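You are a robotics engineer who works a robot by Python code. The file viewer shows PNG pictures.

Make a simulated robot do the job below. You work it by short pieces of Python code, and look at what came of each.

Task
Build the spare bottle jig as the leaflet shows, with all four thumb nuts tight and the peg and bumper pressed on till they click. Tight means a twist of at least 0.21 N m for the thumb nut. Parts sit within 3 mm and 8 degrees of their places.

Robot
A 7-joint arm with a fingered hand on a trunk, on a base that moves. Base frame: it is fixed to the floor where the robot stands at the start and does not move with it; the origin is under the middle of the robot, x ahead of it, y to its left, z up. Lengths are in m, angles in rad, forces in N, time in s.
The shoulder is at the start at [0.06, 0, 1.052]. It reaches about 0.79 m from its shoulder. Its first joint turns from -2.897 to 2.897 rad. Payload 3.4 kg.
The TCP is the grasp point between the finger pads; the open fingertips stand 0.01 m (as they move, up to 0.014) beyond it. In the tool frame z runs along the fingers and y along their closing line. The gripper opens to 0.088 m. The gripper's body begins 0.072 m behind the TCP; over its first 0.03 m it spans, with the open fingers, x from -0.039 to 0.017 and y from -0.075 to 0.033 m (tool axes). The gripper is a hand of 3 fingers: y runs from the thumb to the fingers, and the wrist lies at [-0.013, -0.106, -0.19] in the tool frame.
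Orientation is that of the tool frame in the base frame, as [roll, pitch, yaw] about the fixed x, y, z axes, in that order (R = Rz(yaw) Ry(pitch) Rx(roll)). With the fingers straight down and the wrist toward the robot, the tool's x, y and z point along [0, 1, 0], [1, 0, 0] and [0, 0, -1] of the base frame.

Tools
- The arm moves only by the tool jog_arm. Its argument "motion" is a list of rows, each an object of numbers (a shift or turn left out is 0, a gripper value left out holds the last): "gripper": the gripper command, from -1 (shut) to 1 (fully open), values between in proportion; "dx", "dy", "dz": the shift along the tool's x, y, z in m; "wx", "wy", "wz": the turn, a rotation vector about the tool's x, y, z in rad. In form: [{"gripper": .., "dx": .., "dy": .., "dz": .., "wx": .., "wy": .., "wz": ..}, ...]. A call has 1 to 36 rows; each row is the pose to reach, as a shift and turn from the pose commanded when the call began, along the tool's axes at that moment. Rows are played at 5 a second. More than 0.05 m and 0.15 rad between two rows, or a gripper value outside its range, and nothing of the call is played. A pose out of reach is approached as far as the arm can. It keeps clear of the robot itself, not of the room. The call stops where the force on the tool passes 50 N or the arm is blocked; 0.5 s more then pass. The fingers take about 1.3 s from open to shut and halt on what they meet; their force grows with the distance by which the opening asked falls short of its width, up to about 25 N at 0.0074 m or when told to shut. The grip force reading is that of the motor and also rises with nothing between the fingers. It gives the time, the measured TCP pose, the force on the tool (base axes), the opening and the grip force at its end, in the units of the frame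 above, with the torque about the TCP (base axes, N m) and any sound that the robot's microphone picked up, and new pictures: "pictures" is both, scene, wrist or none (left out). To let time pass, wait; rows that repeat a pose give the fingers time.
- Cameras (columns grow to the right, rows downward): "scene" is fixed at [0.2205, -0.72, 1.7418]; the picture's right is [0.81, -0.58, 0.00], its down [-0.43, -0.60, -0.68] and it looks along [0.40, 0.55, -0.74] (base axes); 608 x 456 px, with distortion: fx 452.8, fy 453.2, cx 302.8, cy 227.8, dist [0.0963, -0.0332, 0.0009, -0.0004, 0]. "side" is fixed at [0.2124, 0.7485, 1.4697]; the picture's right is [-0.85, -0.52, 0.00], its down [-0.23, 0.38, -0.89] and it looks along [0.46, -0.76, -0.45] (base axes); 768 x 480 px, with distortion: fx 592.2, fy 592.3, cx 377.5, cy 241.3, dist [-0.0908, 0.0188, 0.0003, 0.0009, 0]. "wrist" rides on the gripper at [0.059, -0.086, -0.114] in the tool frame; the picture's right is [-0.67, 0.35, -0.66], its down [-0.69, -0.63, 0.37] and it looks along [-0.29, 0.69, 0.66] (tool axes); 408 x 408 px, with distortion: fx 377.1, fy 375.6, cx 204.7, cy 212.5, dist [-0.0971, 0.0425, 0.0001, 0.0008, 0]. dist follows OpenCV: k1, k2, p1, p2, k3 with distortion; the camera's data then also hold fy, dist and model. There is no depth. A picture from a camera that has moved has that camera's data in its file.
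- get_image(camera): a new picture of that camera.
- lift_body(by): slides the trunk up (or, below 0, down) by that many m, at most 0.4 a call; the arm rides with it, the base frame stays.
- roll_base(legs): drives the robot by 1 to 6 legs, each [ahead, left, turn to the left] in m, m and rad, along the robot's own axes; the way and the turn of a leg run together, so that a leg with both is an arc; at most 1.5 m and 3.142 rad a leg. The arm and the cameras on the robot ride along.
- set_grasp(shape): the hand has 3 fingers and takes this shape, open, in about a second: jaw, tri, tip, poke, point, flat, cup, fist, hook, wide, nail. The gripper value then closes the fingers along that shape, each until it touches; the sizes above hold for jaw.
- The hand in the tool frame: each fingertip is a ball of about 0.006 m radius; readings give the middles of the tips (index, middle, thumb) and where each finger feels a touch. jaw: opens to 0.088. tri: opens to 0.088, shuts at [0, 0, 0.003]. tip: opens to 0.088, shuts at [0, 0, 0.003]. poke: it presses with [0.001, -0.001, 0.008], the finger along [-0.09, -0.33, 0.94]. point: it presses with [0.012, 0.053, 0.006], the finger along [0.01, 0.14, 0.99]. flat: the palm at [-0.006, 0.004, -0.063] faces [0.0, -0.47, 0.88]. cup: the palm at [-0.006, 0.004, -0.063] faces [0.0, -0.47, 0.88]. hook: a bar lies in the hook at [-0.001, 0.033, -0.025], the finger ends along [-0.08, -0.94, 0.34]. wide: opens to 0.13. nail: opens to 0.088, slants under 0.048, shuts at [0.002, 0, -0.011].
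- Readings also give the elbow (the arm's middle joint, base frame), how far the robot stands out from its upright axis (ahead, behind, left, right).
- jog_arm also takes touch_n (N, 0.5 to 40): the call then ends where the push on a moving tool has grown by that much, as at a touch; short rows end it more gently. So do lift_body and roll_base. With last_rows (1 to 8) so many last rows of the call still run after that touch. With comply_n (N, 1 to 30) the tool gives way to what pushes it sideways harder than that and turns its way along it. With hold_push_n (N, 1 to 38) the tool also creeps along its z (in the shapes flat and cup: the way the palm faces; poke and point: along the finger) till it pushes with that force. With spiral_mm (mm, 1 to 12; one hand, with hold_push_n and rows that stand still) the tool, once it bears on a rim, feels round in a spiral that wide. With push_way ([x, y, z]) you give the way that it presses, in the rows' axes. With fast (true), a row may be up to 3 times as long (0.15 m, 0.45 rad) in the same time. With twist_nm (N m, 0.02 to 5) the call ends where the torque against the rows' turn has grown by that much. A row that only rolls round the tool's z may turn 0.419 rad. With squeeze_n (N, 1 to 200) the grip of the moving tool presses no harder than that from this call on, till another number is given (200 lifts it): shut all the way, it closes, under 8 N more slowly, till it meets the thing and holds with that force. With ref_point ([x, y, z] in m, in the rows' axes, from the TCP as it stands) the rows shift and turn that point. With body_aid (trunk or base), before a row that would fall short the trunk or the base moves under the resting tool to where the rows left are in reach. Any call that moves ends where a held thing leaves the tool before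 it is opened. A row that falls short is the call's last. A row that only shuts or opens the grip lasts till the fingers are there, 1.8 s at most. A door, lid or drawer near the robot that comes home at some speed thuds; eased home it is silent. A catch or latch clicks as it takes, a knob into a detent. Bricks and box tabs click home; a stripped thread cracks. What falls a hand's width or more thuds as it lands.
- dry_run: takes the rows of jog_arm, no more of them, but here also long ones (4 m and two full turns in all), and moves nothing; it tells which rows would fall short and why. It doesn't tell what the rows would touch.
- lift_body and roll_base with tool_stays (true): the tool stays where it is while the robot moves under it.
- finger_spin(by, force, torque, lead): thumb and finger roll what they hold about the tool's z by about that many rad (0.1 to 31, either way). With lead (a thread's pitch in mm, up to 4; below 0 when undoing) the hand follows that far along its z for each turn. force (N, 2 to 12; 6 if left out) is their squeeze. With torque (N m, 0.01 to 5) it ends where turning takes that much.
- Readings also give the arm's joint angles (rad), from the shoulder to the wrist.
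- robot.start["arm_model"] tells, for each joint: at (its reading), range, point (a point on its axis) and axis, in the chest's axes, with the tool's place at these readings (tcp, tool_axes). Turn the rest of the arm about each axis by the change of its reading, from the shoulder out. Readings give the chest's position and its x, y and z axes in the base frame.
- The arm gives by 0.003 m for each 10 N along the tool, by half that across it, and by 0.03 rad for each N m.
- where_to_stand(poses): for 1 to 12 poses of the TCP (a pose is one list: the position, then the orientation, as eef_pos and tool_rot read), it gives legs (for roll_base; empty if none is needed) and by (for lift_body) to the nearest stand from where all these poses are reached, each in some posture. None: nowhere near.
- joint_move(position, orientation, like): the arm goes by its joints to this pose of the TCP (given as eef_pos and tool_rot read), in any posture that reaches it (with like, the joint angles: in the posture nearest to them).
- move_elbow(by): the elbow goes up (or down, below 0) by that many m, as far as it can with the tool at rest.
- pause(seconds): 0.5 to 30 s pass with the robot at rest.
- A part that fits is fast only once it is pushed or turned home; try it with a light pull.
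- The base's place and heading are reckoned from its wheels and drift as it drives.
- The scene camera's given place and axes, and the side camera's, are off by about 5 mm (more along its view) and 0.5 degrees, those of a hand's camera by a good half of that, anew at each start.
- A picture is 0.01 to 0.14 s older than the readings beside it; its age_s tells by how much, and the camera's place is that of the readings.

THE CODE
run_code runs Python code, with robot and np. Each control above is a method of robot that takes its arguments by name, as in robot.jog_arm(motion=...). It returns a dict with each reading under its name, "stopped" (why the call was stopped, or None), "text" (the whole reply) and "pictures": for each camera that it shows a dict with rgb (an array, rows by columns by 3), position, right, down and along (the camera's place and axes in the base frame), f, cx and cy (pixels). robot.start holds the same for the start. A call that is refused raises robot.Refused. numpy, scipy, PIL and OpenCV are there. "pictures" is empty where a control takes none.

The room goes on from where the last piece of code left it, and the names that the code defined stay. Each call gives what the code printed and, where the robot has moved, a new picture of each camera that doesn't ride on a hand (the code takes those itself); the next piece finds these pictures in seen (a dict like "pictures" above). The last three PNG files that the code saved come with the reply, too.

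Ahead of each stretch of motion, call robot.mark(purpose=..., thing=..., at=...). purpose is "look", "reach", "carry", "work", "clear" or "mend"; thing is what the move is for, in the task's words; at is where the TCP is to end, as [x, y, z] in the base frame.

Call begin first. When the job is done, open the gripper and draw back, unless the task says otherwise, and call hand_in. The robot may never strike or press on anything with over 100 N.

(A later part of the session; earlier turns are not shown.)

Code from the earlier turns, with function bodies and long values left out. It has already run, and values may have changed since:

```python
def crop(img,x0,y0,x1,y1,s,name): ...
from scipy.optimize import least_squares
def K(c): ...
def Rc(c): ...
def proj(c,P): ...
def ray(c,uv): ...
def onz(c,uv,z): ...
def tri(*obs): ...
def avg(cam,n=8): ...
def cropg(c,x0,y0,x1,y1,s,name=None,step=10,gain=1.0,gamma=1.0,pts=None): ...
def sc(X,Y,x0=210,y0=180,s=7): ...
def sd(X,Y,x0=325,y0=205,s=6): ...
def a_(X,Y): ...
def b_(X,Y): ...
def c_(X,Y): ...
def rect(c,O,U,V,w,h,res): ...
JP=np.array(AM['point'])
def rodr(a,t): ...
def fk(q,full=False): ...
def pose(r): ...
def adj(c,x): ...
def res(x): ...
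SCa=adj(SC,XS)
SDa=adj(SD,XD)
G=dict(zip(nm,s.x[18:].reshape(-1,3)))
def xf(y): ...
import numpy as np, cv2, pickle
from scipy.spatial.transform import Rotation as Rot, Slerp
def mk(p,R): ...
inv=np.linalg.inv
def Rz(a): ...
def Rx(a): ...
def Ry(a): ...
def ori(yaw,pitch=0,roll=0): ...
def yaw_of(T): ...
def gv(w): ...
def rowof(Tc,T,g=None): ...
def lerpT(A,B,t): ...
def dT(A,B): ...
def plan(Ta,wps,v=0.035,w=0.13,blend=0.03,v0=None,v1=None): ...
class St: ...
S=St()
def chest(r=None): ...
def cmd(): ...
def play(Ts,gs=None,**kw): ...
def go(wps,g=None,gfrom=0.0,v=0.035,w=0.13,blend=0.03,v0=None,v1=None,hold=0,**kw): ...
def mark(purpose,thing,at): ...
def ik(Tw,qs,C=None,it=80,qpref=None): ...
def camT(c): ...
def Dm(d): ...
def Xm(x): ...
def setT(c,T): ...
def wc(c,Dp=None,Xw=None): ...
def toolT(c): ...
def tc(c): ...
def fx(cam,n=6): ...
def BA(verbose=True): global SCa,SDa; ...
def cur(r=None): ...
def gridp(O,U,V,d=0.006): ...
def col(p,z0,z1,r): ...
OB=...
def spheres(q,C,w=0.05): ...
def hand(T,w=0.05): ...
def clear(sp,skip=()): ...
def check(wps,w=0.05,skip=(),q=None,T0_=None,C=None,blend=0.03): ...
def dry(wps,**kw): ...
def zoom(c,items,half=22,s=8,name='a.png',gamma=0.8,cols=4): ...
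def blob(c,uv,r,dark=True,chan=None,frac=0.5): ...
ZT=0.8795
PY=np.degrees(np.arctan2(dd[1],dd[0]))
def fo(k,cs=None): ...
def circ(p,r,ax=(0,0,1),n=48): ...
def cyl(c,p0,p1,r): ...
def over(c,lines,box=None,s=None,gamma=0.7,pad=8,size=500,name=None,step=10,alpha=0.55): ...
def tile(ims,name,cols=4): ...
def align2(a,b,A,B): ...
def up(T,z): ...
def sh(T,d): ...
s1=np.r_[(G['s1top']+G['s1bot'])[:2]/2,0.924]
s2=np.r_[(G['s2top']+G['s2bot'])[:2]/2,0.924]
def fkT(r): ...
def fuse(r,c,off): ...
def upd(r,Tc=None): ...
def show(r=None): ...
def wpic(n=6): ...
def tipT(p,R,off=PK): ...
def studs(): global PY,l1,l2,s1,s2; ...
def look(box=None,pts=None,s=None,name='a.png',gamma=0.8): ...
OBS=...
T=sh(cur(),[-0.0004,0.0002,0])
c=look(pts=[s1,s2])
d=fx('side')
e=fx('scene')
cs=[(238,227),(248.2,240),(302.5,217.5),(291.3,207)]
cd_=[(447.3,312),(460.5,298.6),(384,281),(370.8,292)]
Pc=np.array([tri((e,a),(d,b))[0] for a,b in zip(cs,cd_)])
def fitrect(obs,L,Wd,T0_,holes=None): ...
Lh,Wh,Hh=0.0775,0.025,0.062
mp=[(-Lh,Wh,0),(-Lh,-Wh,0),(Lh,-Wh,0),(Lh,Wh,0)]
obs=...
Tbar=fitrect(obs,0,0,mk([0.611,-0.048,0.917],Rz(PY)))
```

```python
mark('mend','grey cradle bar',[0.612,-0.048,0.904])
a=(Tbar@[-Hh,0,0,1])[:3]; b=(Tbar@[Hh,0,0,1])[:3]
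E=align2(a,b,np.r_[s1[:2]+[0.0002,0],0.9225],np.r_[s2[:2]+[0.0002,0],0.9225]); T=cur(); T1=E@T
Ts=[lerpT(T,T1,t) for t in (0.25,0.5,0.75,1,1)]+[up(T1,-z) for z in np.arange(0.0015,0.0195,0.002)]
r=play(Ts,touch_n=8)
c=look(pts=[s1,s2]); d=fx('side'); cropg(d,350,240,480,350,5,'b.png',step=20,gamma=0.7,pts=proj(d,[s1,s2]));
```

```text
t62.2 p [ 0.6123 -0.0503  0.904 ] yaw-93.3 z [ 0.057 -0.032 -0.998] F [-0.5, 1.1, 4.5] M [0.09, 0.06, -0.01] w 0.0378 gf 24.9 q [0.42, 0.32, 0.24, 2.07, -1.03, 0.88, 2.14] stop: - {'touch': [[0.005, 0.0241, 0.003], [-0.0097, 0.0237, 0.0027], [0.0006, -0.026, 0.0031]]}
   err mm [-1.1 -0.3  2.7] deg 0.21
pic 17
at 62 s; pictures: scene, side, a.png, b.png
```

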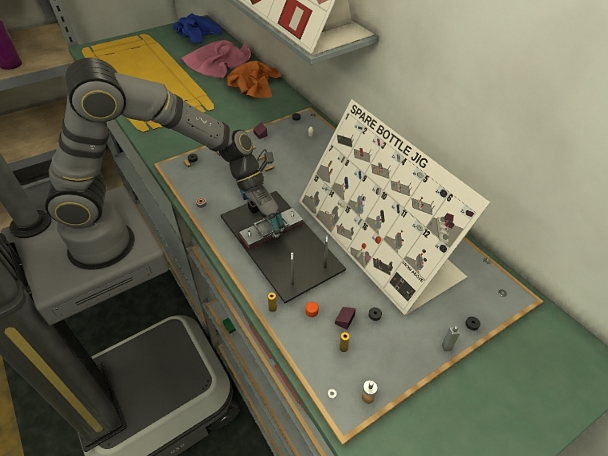

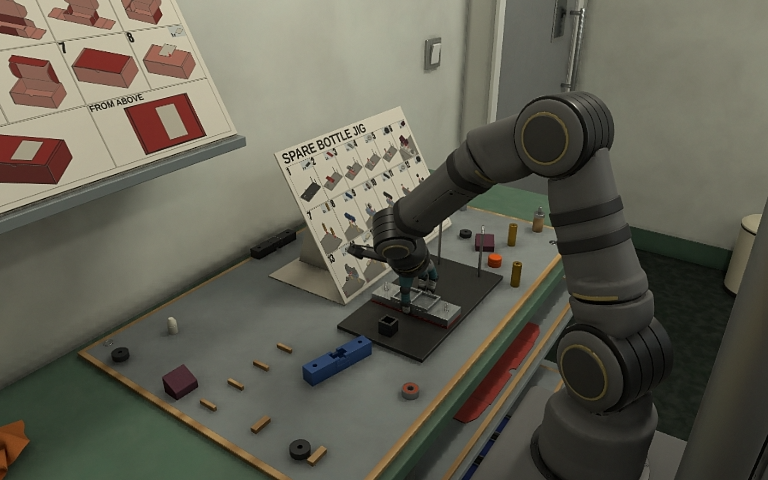

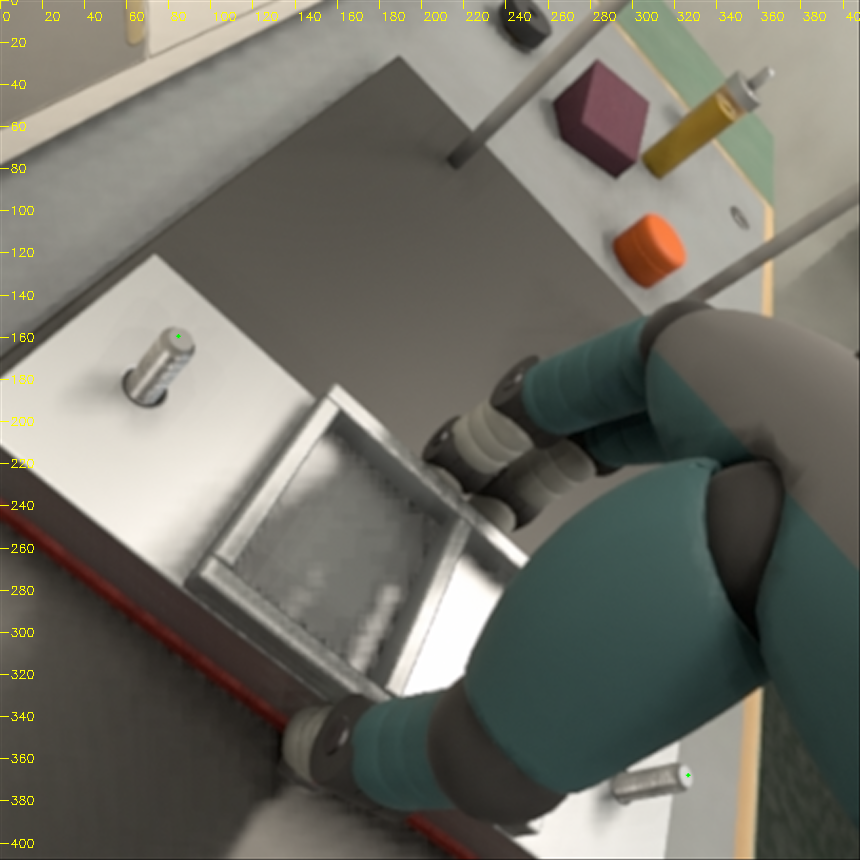

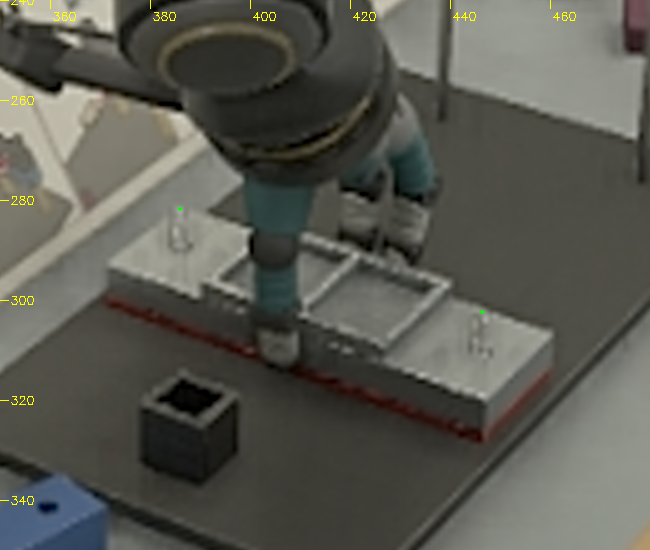

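```python
T=cur(); mark('clear','grey cradle bar',up(T,0.06))
r=play([up(T,-0.001)],[gv(0.066)])
T=cur(); go([up(T,0.035),mk([0.66,0.04,0.975],ori(-65,3)),mk([0.76,0.17,0.98],ori(0,5))],blend=0.04)
mark('reach','washer',[0.96,0.29,0.89])
r=robot.set_grasp(shape='point'); upd(r); print(r['fingertips'])
c=look(pts=[G['washFL'],G['nutFL'],G['pegtop']])
d=fx('side'); e=fx('scene'); T=cur(); ftw=np.array(r['fingertips'])@T[:3,:3].T+T[:3,3]
u=proj(d,T[:3,3])[0].astype(int); cropg(d,u[0]-70,u[1]-110,u[0]+90,u[1]+30,6,'b.png',step=10,gamma=0.7,pts=proj(d,ftw))
u=proj(e,T[:3,3])[0].astype(int); cropg(e,u[0]-65,u[1]-65,u[0]+35,u[1]+20,9,'c.png',step=10,gamma=0.7,pts=proj(e,ftw));
```

```text
t63.7 p [ 0.6138 -0.0501  0.8994] yaw-93.2 z [ 0.057 -0.033 -0.998] F [-0.1, 0.1, -1.0] M [0.02, -0.01, 0.02] w 0.0657 gf 0.0 q [0.42, 0.33, 0.24, 2.06, -1.04, 0.87, 2.15] stop: - {}
   err mm [ 1.6  0.2 -3.6] deg 0.08
t67.7 p [0.7594 0.1701 0.9792] yaw-0.0 z [ 0.083 -0.002 -0.997] F [0.3, -0.4, -0.3] M [0.0, 0.01, 0.01] w 0.0653 gf 0.2 q [0.55, 0.34, 0.71, 1.85, -0.7, 0.35, 0.58] stop: - {}
   err mm [-0.6  0.1 -0.8] deg 0.27
t69.3 p [0.7594 0.1695 0.9794] yaw-0.1 z [ 0.083 -0.002 -0.997] F [-1.0, -0.5, -0.2] M [0.0, 0.01, -0.02] w 0.0 gf 0.1 q [0.55, 0.34, 0.71, 1.85, -0.7, 0.35, 0.59] stop: - {}
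[[0.0116, 0.0545, -0.0005], [-0.0078, -0.0075, -0.0424], [0.016, 0.0289, -0.0234]]
pic 18
at 69 s; pictures: scene, side, a.png, b.png, c.png
```

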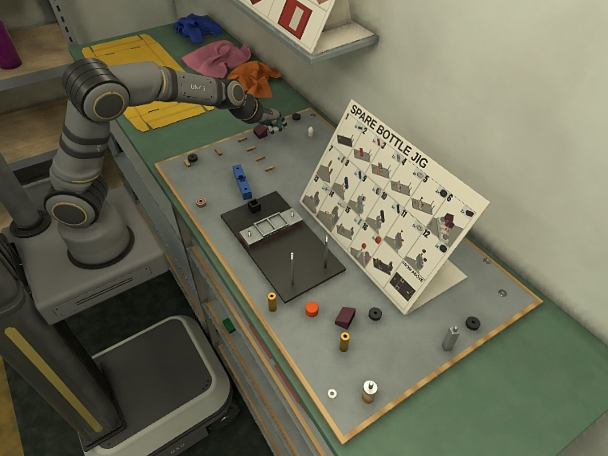

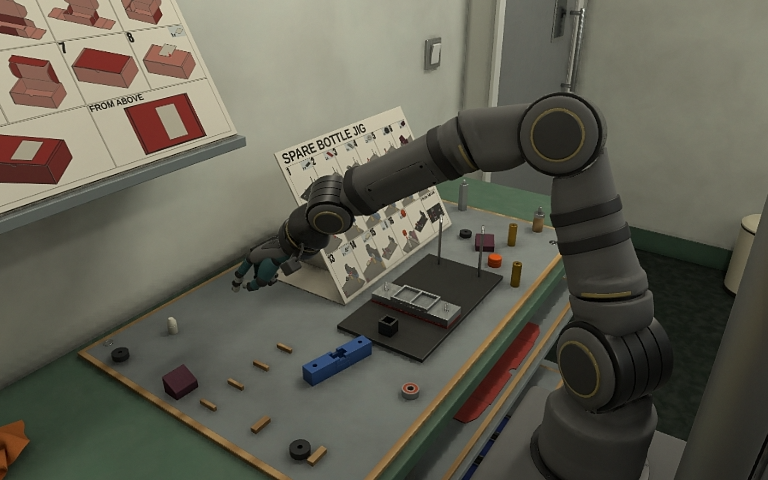

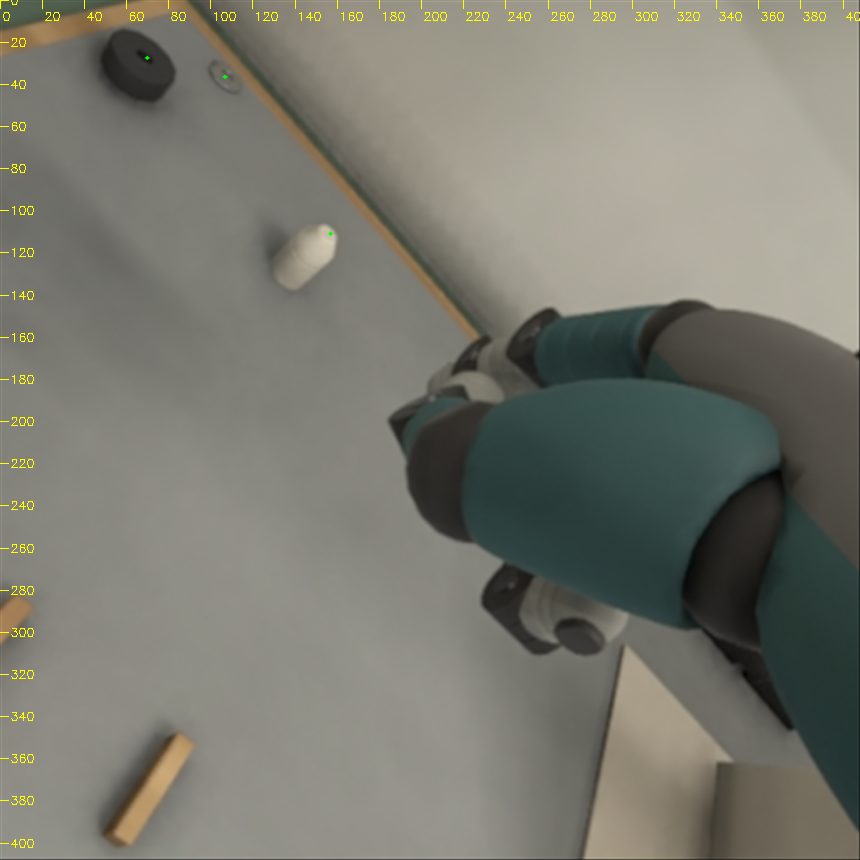

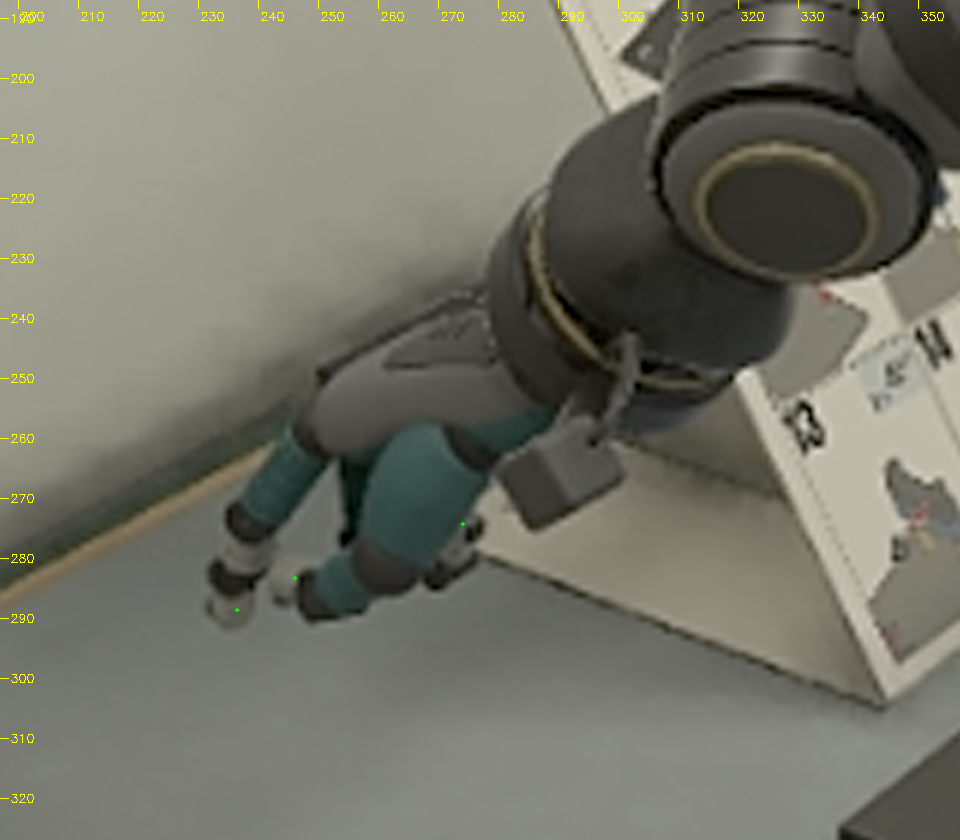

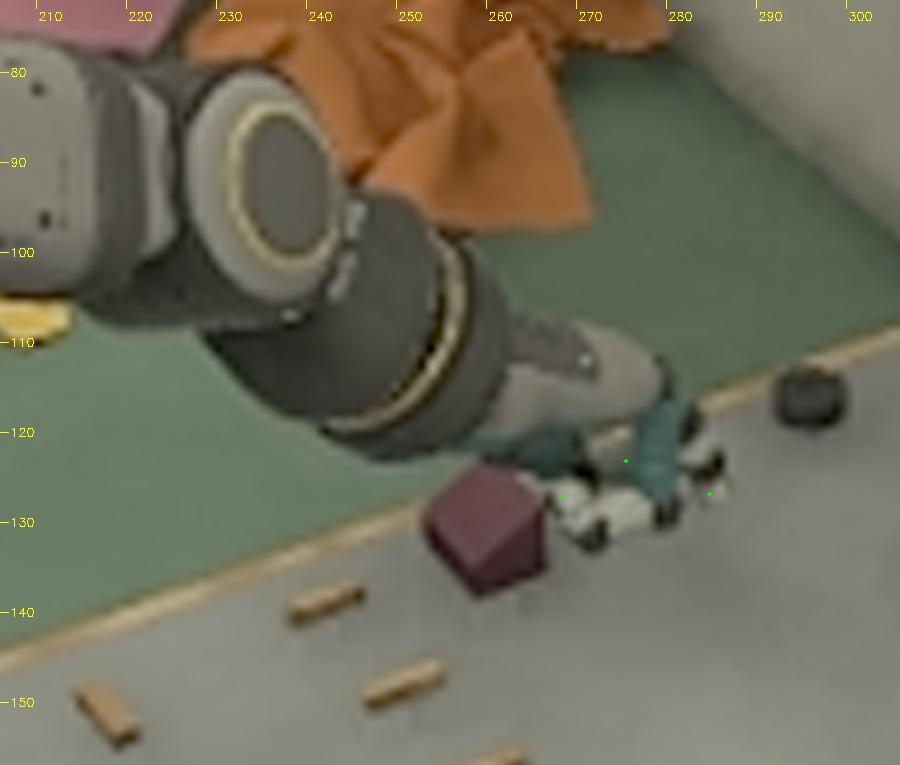

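```python
Ti=inv(cur()); tf=lambda p:(Ti@np.r_[p,1])[:3]
for n,o in [('thIP',[(d,(250,286.7)),(c,(201,197))]),('thMCP',[(d,(261,281)),(c,(218,224))]),('midDIP',[(d,(271,282)),(e,(271.7,131.3)),(c,(247,289))]),('idxPIP',[(d,(238.3,273.5)),(c,(254,158))]),('idxDIP',[(d,(235.5,282.7)),(c,(225,169))])]:
    p,er=tri(*o); print(n,tf(p),er)
dd=ray(e,(279.7,129))[0]; o=tf(e['position']); dv=Ti[:3,:3]@dd; t=(-0.012-o[0])/dv[0]; print('midPIP',o+t*dv)
dd=ray(d,(290.5,266))[0]; o=tf(d['position']); dv=Ti[:3,:3]@dd; t=(0.064-o[0])/dv[0]; print('cam',o+t*dv)
OBS+=[(18,'nutFL',blob(c,(68.5,26.5),6)[0],0.6),(18,'washFL',(106.7,36.3),0.6),(18,'pegtop',(155,110),0.8),(13,'pegtop',(74.5,62),1.0),(12,'pegtop',(73.5,11.5),1.2),
 ('D','caph1',b_(850,145),0.4),(13,'caph1',(382,399),1.0),(11,'caph1',(354.5,339),1.0)]
BA(); print([ (k,G[k]) for k in ('washFL','nutFL','pegtop','caph1')], onz(SDa,b_(977,77),G['caph1'][2]))
cropg(c,40,0,130,70,9,'a.png',step=10,gamma=0.7);
```

```text
thIP [ 0.0258  0.0116 -0.0289] [array([0.1, 0.2]), array([ 0.9, -0.8])]
thMCP [ 0.0239 -0.0096 -0.0464] [array([0.3, 0.5]), array([ 2.5, -2.2])]
midDIP [-0.0088 -0.0005 -0.025 ] [array([ 0.1, -0.1]), array([-0.1,  0.2]), array([ 0.7, -2.1])]
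idxPIP [ 0.0169  0.0435 -0.0355] [array([0. , 0.3]), array([ 1.1, -0.4])]
idxDIP [ 0.0177  0.0497 -0.0164] [array([0.1, 0.2]), array([ 0.8, -0.4])]
midPIP [-0.012   0.0238 -0.0229]
cam [ 0.064  -0.0969 -0.1271]
  big D shimC1 [-0.2 -1.4]
  big 2 greyh1 [-0.   1.4]
cost 56.2 Xw [ 0.0011 -0.003   0.0017 -0.0042  0.0005  0.0047] D [-0.001   0.0002  0.0038]
[('washFL', array([1.0072, 0.3062, 0.8795])), ('nutFL', array([0.9509, 0.3216, 0.8935])), ('pegtop', array([0.9357, 0.2246, 0.9092])), ('caph1', array([ 0.9952, -0.0674,  0.8999]))] [ 0.9905 -0.1565  0.8999]
at 69 s; pictures: a.png
```

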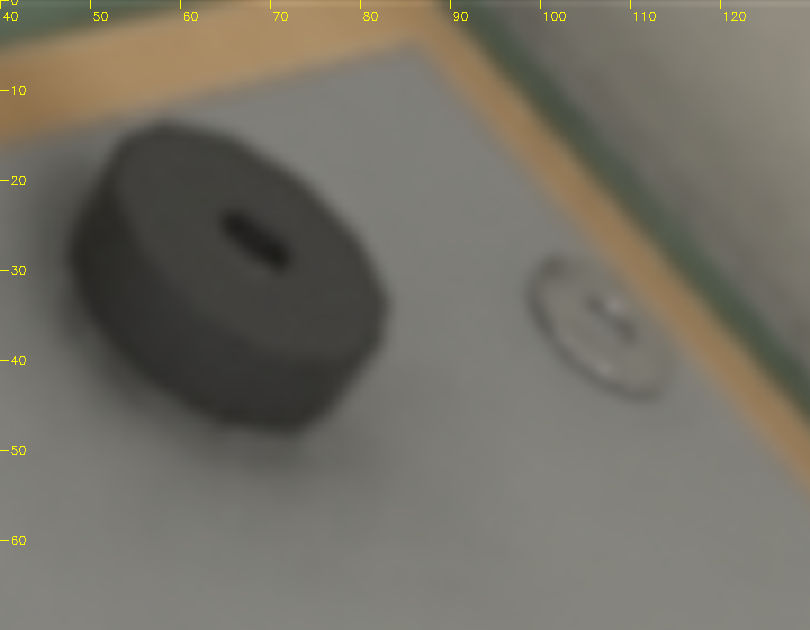

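```python
PT=np.array([0.0116,0.0545,-0.0005]); WR=np.array([-0.013,-0.106,-0.19])
hand_grip=hand
def hand_point(T,w=0):
    g=lambda x:T[:3,:3]@x+T[:3,3]
    return [(g(p),r,n) for p,r,n in [([0.016,0.050,-0.016],0.0075,'iDIP'),([0.016,0.0435,-0.0355],0.008,'iPIP'),([0.016,0.029,-0.0234],0.0065,'thtip'),([0.021,0.0116,-0.028],0.009,'thIP'),([0.02,-0.0096,-0.046],0.012,'thMCP'),([-0.0088,-0.0005,-0.024],0.008,'mDIP'),([-0.012,0.0238,-0.023],0.009,'mPIP'),([0.064,-0.097,-0.127],0.027,'cam'),([-0.008,-0.035,-0.1],0.03,'palm'),([-0.003,-0.005,-0.078],0.022,'palm'),([0.0,0.018,-0.06],0.02,'knuckle')]]
hand=hand_point
OB['nutFL']=col(G['nutFL'],0.88,0.894,0.015)
OB['cap']=gridp([0.9835,-0.052,0.90],[0.024,-0.001,0],[-0.006,-0.12,0],0.004)
SH=(chest()@np.r_[JP[1],1])[:3]
def search(p,skip=(),SH=SH,yaws=range(-70,70,5),pit=range(0,31,3),rol=range(-50,51,5),top=5,off=None):
    out=[]; off=PT if off is None else off
    for y in yaws:
        for b in pit:
            for ro in rol:
                T=tipT(p,ori(y,b,ro),off); w=T[:3,:3]@WR+T[:3,3]; L=np.linalg.norm(w-SH)
                if L>0.572: continue
                f=T[:3,:3]@(WR+0.07*np.array([0,0.6025,0.798]))+T[:3,3]; u=(SH-w)/L
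                sp=hand(T)+[(w,0.052,'wrist'),(f,0.042,'flange'),((w+f)/2,0.042,'flange')]+[(w+u*t,0.045,'fore') for t in (0.04,0.08,0.12)]
                cl=clear(sp,skip); sc_=min(min(x[0]*(1.0 if x[1] in('table','cap','nutFL') else 0.5) for x in cl),(0.574-L)*0.8)
                out.append((round(sc_,4),y,b,ro,round(L,3),cl[:3]))
    out.sort(key=lambda x:-x[0])
    for o in out[:top]: print(o)
    return out
print('washer'); search(np.r_[G['washFL'][:2],0.8855],yaws=range(-40,60,5));
print('nut'); search(np.r_[G['nutFL'][:2],0.8985],skip=('nutFL',),yaws=range(-10,50,10));
print('cap'); search(np.r_[G['caph1'][:2],0.9048],yaws=range(-80,10,5));
```

```text
washer
(0.005, 40, 15, -25, np.float64(0.567), [(0.006, 'table', 'thIP'), (0.008, 'nutFL', 'thIP'), (0.01, 'wedgeL', 'cam')])
(0.005, 50, 9, -40, np.float64(0.563), [(0.005, 'table', 'thIP'), (0.012, 'nutFL', 'thIP'), (0.012, 'wedgeL', 'cam')])
(0.005, 50, 12, -35, np.float64(0.567), [(0.005, 'table', 'thIP'), (0.013, 'nutFL', 'thIP'), (0.02, 'wedgeL', 'cam')])
(0.005, 55, 0, -50, np.float64(0.565), [(0.005, 'table', 'iDIP'), (0.01, 'nutFL', 'iPIP'), (0.018, 'wedgeL', 'cam')])
(0.005, 55, 3, -50, np.float64(0.56), [(0.005, 'table', 'iDIP'), (0.01, 'nutFL', 'iPIP'), (0.017, 'wedgeL', 'cam')])
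nut
(0.026, -10, 3, 10, np.float64(0.54), [(0.026, 'table', 'mPIP'), (0.053, 'wedgeL', 'thMCP'), (0.061, 'peg', 'mPIP')])
(0.0255, -10, 6, 5, np.float64(0.539), [(0.027, 'table', 'mDIP'), (0.051, 'wedgeL', 'palm'), (0.063, 'peg', 'mPIP')])
(0.0255, 0, 3, 10, np.float64(0.54), [(0.026, 'table', 'mPIP'), (0.051, 'wedgeL', 'thMCP'), (0.054, 'peg', 'mPIP')])
(np.float64(0.0252), -10, 0, 15, np.float64(0.542), [(0.026, 'table', 'mPIP'), (0.056, 'wedgeL', 'thMCP'), (0.059, 'peg', 'mPIP')])
(0.0245, -10, 6, 10, np.float64(0.532), [(0.025, 'table', 'mDIP'), (0.049, 'wedgeL', 'palm'), (0.061, 'peg', 'mPIP')])
cap
(0.01, -50, 27, 10, np.float64(0.56), [(0.01, 'cap', 'iDIP'), (0.01, 'table', 'mDIP'), (0.021, 'leaf', 'wrist')])
(np.float64(0.0098), -80, 3, 50, np.float64(0.562), [(0.01, 'cap', 'iDIP'), (0.011, 'table', 'mPIP'), (0.02, 'leaf', 'wrist')])
(np.float64(0.0094), -70, 15, 35, np.float64(0.562), [(0.01, 'table', 'mDIP'), (0.011, 'cap', 'iDIP'), (0.021, 'leaf', 'wrist')])
(0.009, -80, 6, 50, np.float64(0.561), [(0.009, 'table', 'mPIP'), (0.01, 'cap', 'iDIP'), (0.025, 'leaf', 'wrist')])
(0.009, -45, 30, 5, np.float64(0.557), [(0.009, 'cap', 'iDIP'), (0.009, 'table', 'mDIP'), (0.02, 'leaf', 'wrist')])
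at 69 s; pictures: none, as the robot has not moved
```

```python
WL={}
for k,a,b in [('hiL',(694,131),(413,730)),('hiR',(728,170),(510,670)),('loR',(686,204),(573,745)),('loL',(648,176),(478,803)),('botR',(688,228),(574,770))]:
    WL[k],er=tri((SCa,a_(*a)),(SDa,b_(*b))); print(k,WL[k],er)
OB['wedgeL']=gridp(WL['hiL'],WL['hiR']-WL['hiL'],WL['loL']-WL['hiL'],0.003)
for k,p in [('r1',(0.775,0.165)),('r2',(0.76,0.215)),('r3',(0.75,0.27)),('r4',(0.735,0.32))]: pass
for uv in [(964,597),(857,676),(744,759),(620,853)]: print(onz(SDa,b_(*uv),ZT+0.004))
OB['nutFL']=col([0.875,0.235],0.88,0.894,0.015)
print('washer'); search(np.r_[G['washFL'][:2],0.8855],yaws=range(-30,60,5),top=8);
```

```text
hiL [0.8273 0.338  0.9081] [array([ 0., -0.]), array([0., 0.])]
hiR [0.8232 0.2991 0.9083] [array([ 0.1, -0.1]), array([0.2, 0.2])]
loR [0.7963 0.3021 0.8933] [array([-0.5,  0.9]), array([-1.4, -1.4])]
loL [0.7985 0.3394 0.8915] [array([ 0. , -0.1]), array([0.1, 0.1])]
botR [0.7972 0.3017 0.8802] [array([-0.2,  0.4]), array([-0.6, -0.6])]
[0.7419 0.1603 0.8835]
[0.7448 0.2158 0.8835]
[0.7477 0.2698 0.8835]
[0.7497 0.3254 0.8835]
washer
(np.float64(0.0076), 20, 15, -15, np.float64(0.565), [(0.009, 'table', 'thIP'), (0.017, 'wedgeL', 'cam'), (0.032, 'wall', 'iDIP')])
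(np.float64(0.0071), 15, 15, -15, np.float64(0.565), [(0.009, 'table', 'thIP'), (0.017, 'wedgeL', 'cam'), (0.032, 'wall', 'iDIP')])
(np.float64(0.0069), 10, 15, -5, np.float64(0.565), [(0.008, 'table', 'mDIP'), (0.029, 'wedgeL', 'cam'), (0.031, 'wall', 'iDIP')])
(np.float64(0.0069), 15, 15, -10, np.float64(0.565), [(0.01, 'table', 'mDIP'), (0.023, 'wedgeL', 'cam'), (0.032, 'wall', 'iDIP')])
(0.0065, 10, 18, -15, np.float64(0.561), [(0.007, 'table', 'thIP'), (0.013, 'wedgeL', 'cam'), (0.032, 'wall', 'iDIP')])
(np.float64(0.0064), 25, 15, -15, np.float64(0.566), [(0.009, 'table', 'thIP'), (0.017, 'wedgeL', 'cam'), (0.033, 'wall', 'iDIP')])
(np.float64(0.0062), 10, 15, -10, np.float64(0.566), [(0.01, 'table', 'mDIP'), (0.024, 'wedgeL', 'cam'), (0.031, 'wall', 'iDIP')])
(np.float64(0.0061), 5, 15, -5, np.float64(0.566), [(0.008, 'table', 'mDIP'), (0.031, 'wall', 'iDIP'), (0.031, 'wedgeL', 'cam')])
at 69 s; pictures: none, as the robot has not moved
```

```python
OB['nutFL']=col(G['nutFL'],0.88,0.894,0.015)
Rn=ori(10,8,0); pn=np.r_[G['nutFL'][:2],0.8987]
Th=tipT(pn+[0,0,0.012],Rn,PT); wps=[tipT(pn+[-0.03,-0.02,0.05],Rn,PT),Th]
q=check(wps); check([up(Th,-0.012),tipT([0.878,0.24,0.8987],Rn,PT)],skip=('nutFL',),q=q,T0_=Th)
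mark('reach','thumb nut',up(Th,-0.012))
go(wps,v1=0.005)
def tipw(i=0): T=cur(); return T[:3,:3]@np.array(S.r['fingertips'][i])+T[:3,3]
print(tipw(),pn)
c=look(pts=[G['nutFL'],G['washFL'],tipw()]); d=fx('side'); e=fx('scene')
tile([over(cc,[circ(tipw(),0.006,tipw()-cc['position']),circ(G['nutFL'],0.015)],size=450,pad=12) for cc in (d,e)],'b.png')
```

```text
rows 9 ikerr 0.0000 q [ 0.02  1.04  0.58  1.02 -0.96  0.48  0.59] [(0.027, 'nutFL', 'iDIP', 8), (0.038, 'table', 'iDIP', 8), (0.054, 'peg', 'mPIP', 7), (0.055, 'wedgeL', 'thMCP', 8)]
rows 6 ikerr 0.0000 q [ 0.21  0.71  0.45  1.61 -1.04  0.17  0.77] [(0.026, 'table', 'iDIP', 1), (0.029, 'wedgeL', 'thMCP', 2), (0.039, 'peg', 'mPIP', 1), (0.089, 'wall', 'iDIP', 0)]
t72.8 p [0.8993 0.3013 0.9031] yaw9.9 z [ 0.135  0.024 -0.991] F [1.2, -0.4, -0.2] M [0.04, -0.02, -0.01] w 0.0 gf 0.1 q [0.01, 1.03, 0.55, 1.02, -0.92, 0.47, 0.57] stop: - {}
   err mm [-0.5  0.5  0.5] deg 0.12
[0.9485 0.3227 0.9107] [0.9509 0.3216 0.8987]
pic 19
at 73 s; pictures: scene, side, a.png, b.png
```

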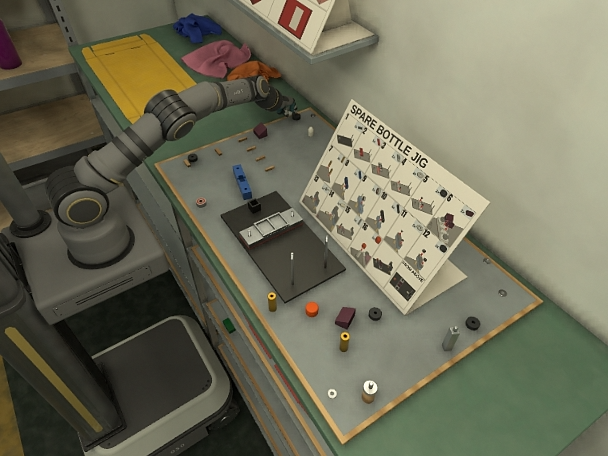

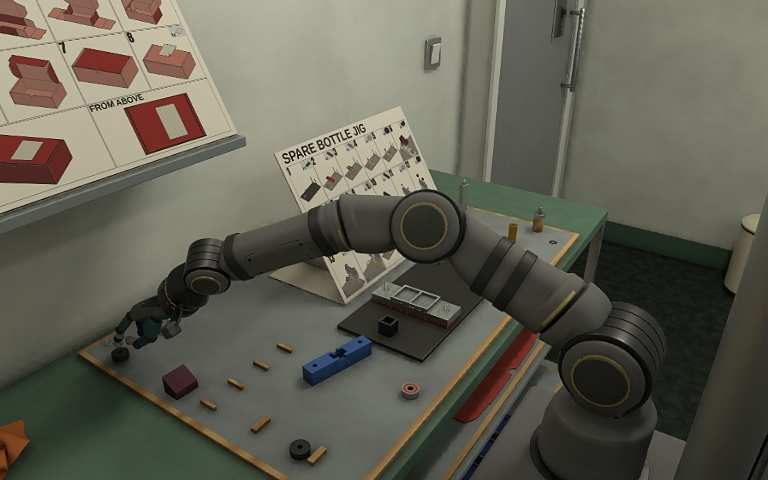

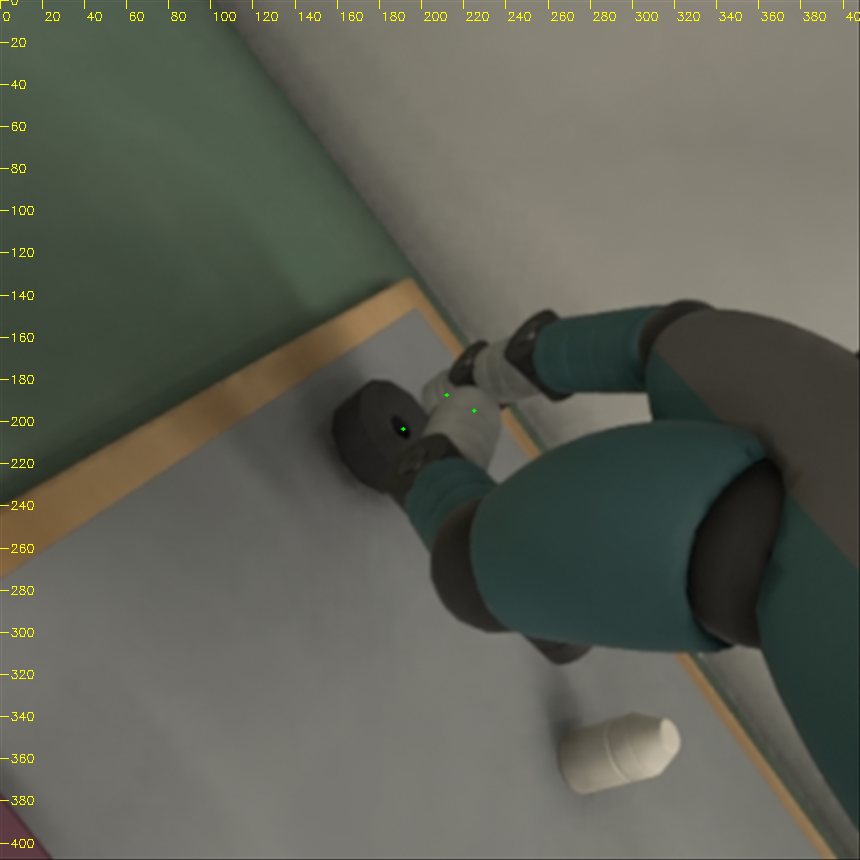

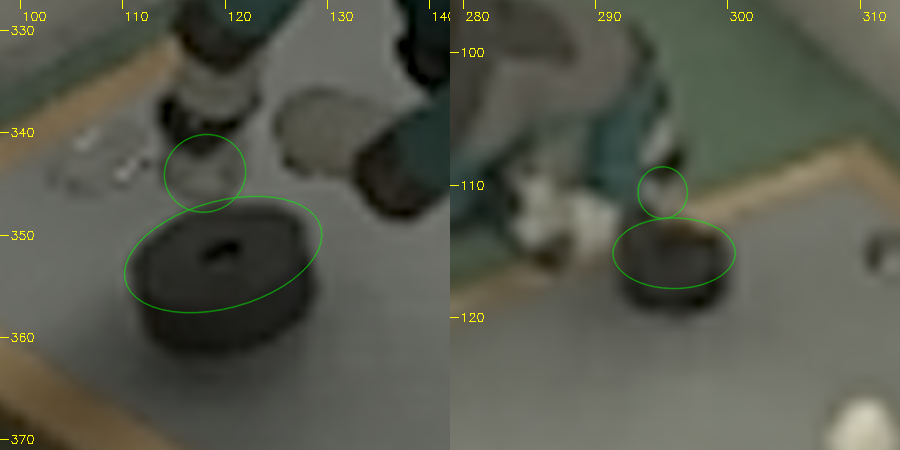

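```python
print(S.r['fingertips'])
OBS+=[(19,'nutFL',(190,202.3),0.7),(19,'pegtop',(318,348.7),1.0),(19,'matFL',(194.5,132),1.2)]
BA(False); pn=np.r_[G['nutFL'][:2],0.8987]
T=sh(cur(),np.r_[(pn-tipw())[:2],0])
r=play([up(T,-z) for z in (0.003,0.006,0.008,0.0095,0.011,0.0125,0.014,0.0155,0.017)],touch_n=2); print(tipw())
T=cur(); Te=sh(T,np.r_[np.array([0.878,0.24])-tipw()[:2],0]); mark('work','thumb nut',Te)
Ts=[T]+plan(T,[Te],v=0.009,v0=0.003,v1=0.004); r=play(Ts,hold_push_n=2.5); print(tipw())
c=look(pts=[tipw()]); d=fx('side'); cropg(d,90,300,230,410,6,'b.png',step=20,gamma=0.7);
```

```text
[[0.0126, 0.0527, -0.0004], [-0.0082, -0.0062, -0.048], [0.015, 0.0243, -0.0229]]
t75.2 p [0.9028 0.3007 0.8907] yaw9.9 z [ 0.138  0.025 -0.99 ] F [-0.6, 0.0, 1.5] M [0.04, -0.06, 0.01] w 0.0 gf 0.0 q [0.0, 1.07, 0.53, 1.0, -0.92, 0.45, 0.57] stop: stopped in row 9: the force on the tool changed by as much as was asked; the commanded pos {'touch': [[0.0101, 0.0541, 0.0031], None, None]}
[0.952  0.3221 0.8985]
t79.0 p [0.8329 0.2196 0.876 ] yaw10.0 z [ 0.137  0.025 -0.99 ] F [0.1, 0.6, 1.2] M [0.03, -0.04, 0.01] w 0.0 gf 0.1 q [0.15, 0.74, 0.36, 1.57, -0.97, 0.12, 0.73] stop: - {'touch': [[0.0127, 0.053, 0.0052], None, None]}
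[0.8831 0.2405 0.8836]
pic 20
at 79 s; pictures: scene, side, a.png, b.png
```

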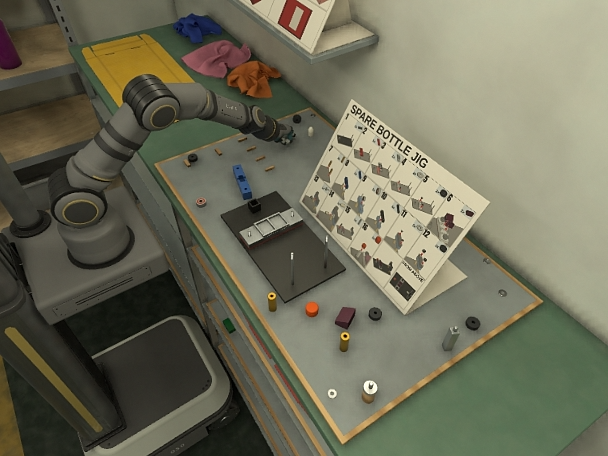

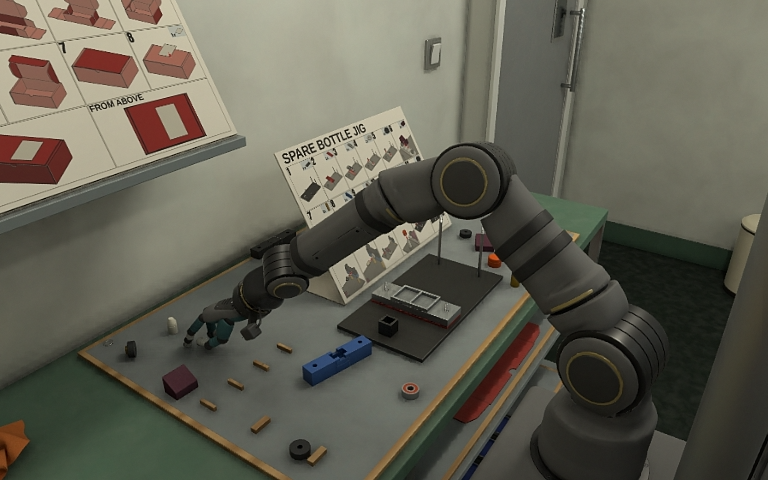

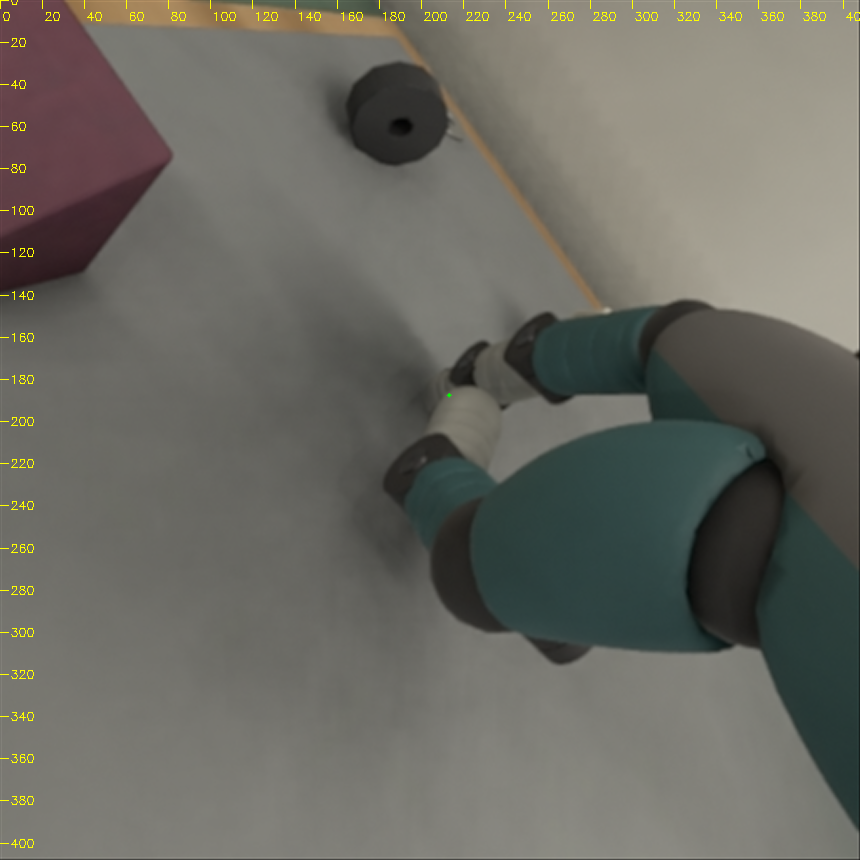

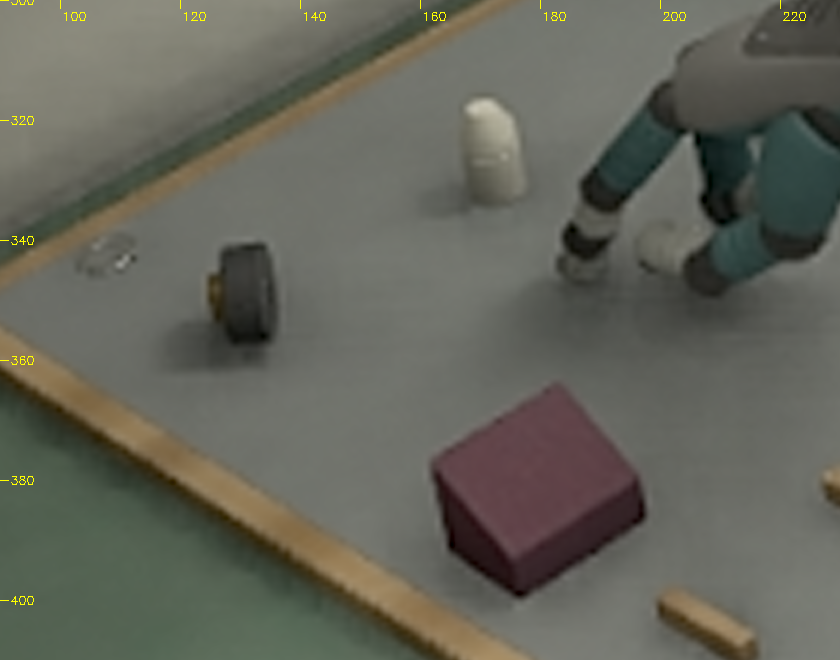

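```python
e=fx('scene')
hw=blob(c,(190.5,60),9); print(hw)
p,er=tri((c,hw[0]),(d,(134.8,349))); print(p,er)
NR=0.013
ax=np.array([np.cos(np.radians(48)),np.sin(np.radians(48)),0])
def nutlines(cam,p,ax,R=NR,H=0.011,Hb=0.004,Rb=0.006): return cyl(cam,p,p+ax*H,R)+cyl(cam,p+ax*H,p+ax*(H+Hb),Rb)+[circ(p,0.003,ax)]
tile([over(cc,nutlines(cc,p,ax),size=480,pad=6,gamma=0.55) for cc in (c,d,e)],'a.png')
```

```text
(array([190.197 ,  59.7841]), array([ 7.9211, 10.6867]))
[0.9387 0.3026 0.8917] [array([-0.2,  0. ]), array([-0. , -0.1])]
at 79 s; pictures: a.png
```

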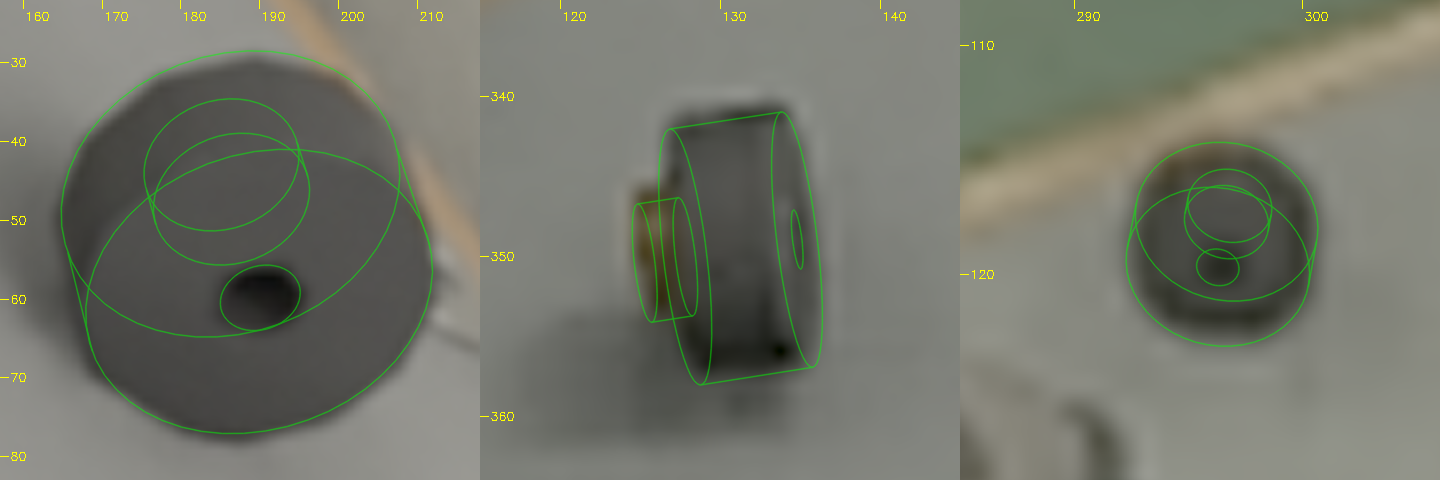

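```python
hand=hand_grip
ax=np.array([np.cos(np.radians(46.5)),np.sin(np.radians(46.5)),0]); pc=p+ax*0.0055; print(pc)
TP=np.array([0.0005,0,0.003])
Rg=ori(-43.5,0,47); Tg=tipT(pc,Rg,TP)
Th=sh(Tg,[-0.008,-0.008,0.025])
T=cur(); Tu=sh(T,[0,0,0.04])
OB['nutFL']=col(pc,0.88,0.905,0.013); OB['blue']=np.r_[col([0.632,0.11],0.88,0.907,0.016),col([0.644,0.15],0.88,0.907,0.016),col([0.656,0.195],0.88,0.907,0.016)]; OB['nutNL']=col(G['nutNL'],0.88,0.894,0.013)
q=check([Tu,sh(Th,[-0.02,-0.02,0.015]),Th,Tg],0.04,skip=('nutFL',))
for y in (-20,10,40):
    Td=tipT([0.60,0.255,0.889],ori(y,0,-43),TP)
    check([sh(Tg,[-0.01,-0.01,0.04]),mk([0.76,0.27,0.97],ori((y-43)/2,0,0)),up(Td,0.04),Td],0.03,skip=('nutFL',),q=q,T0_=Tg)
```

```text
[0.9424 0.3066 0.8917]
rows 14 ikerr 0.0000 q [-0.5   1.08 -0.39  1.09 -0.27  0.05  1.75] [(0.016, 'peg', 'knuckle', 13), (0.02, 'table', 'finger', 13), (0.024, 'wedgeL', 'flange', 13), (0.069, 'wall', 'finger', 13)]
rows 17 ikerr 0.0000 q [-0.99  0.55 -0.24  1.92 -0.88  1.16  1.37] [(0.02, 'table', 'finger', 16), (0.022, 'peg', 'finger', 0), (0.026, 'nutNL', 'thumb', 16), (0.037, 'wedgeL', 'flange', 0)]
rows 18 ikerr 0.0000 q [-0.89  0.32 -0.09  2.28 -1.39  0.9   1.46] [(0.02, 'table', 'finger', 17), (0.022, 'peg', 'finger', 0), (0.034, 'nutNL', 'thumb', 17), (0.037, 'wedgeL', 'flange', 0)]
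rows 21 ikerr 0.0151 q [-0.51  0.12  0.16  2.56 -2.16  0.65  1.68] [(0.022, 'peg', 'finger', 0), (0.028, 'table', 'finger', 20), (0.031, 'nutNL', 'finger', 20), (0.037, 'wedgeL', 'flange', 0)]
at 79 s; pictures: none, as the robot has not moved
```

```python
mark('mend','thumb nut',Tg)
go([up(cur(),0.05)],v=0.025)
r=robot.set_grasp(shape='tip'); upd(r); print(r['fingertips'])
Th=sh(Tg,[-0.006,-0.006,0.022])
go([sh(Th,[-0.025,-0.02,0.018]),Th],g=gv(0.042),v1=0.005,squeeze_n=10); print(S.r['fingertips'])
c=look(pts=[tipw(0),tipw(2),pc]); d=fx('side')
tile([over(cc,nutlines(cc,p,ax)+[circ(tipw(i),0.006,tipw(i)-cc['position']) for i in (0,2)],size=560,pad=10,gamma=0.6) for cc in (c,d)],'b.png')
```

```text
t80.4 p [0.8326 0.2196 0.9259] yaw10.0 z [ 0.135  0.022 -0.991] F [-0.2, -0.4, 0.9] M [-0.03, -0.01, -0.03] w 0.0803 gf 0.0 q [0.3, 0.69, 0.57, 1.56, -0.88, 0.27, 0.57] stop: - {}
   err mm [-0.3 -0.  -0.1] deg 0.16
t81.3 p [0.8327 0.22   0.9261] yaw10.0 z [ 0.136  0.024 -0.99 ] F [-0.6, 1.0, -0.3] M [-0.03, 0.0, 0.0] w 0.0816 gf 0.1 q [0.3, 0.69, 0.57, 1.56, -0.88, 0.27, 0.57] stop: - {}
[[0.0006, 0.0481, 0.0023], [-0.0076, -0.0039, -0.0406], [0.0028, -0.0452, 0.0028]]
t85.1 p [0.9347 0.2976 0.9164] yaw-43.0 z [ 0.499  0.535 -0.682] F [-0.7, 0.1, 0.2] M [-0.01, -0.01, 0.01] w 0.0417 gf 0.1 q [-0.48, 1.0, -0.35, 1.16, -0.22, 0.05, 1.64] stop: - {}
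   err mm [ 0.  -1.2  1. ] deg 0.48
[[-0.0002, 0.0269, 0.0035], [-0.0077, -0.0034, -0.0396], [-0.0004, -0.0279, 0.0023]]
pic 21
at 85 s; pictures: scene, side, a.png, b.png
```

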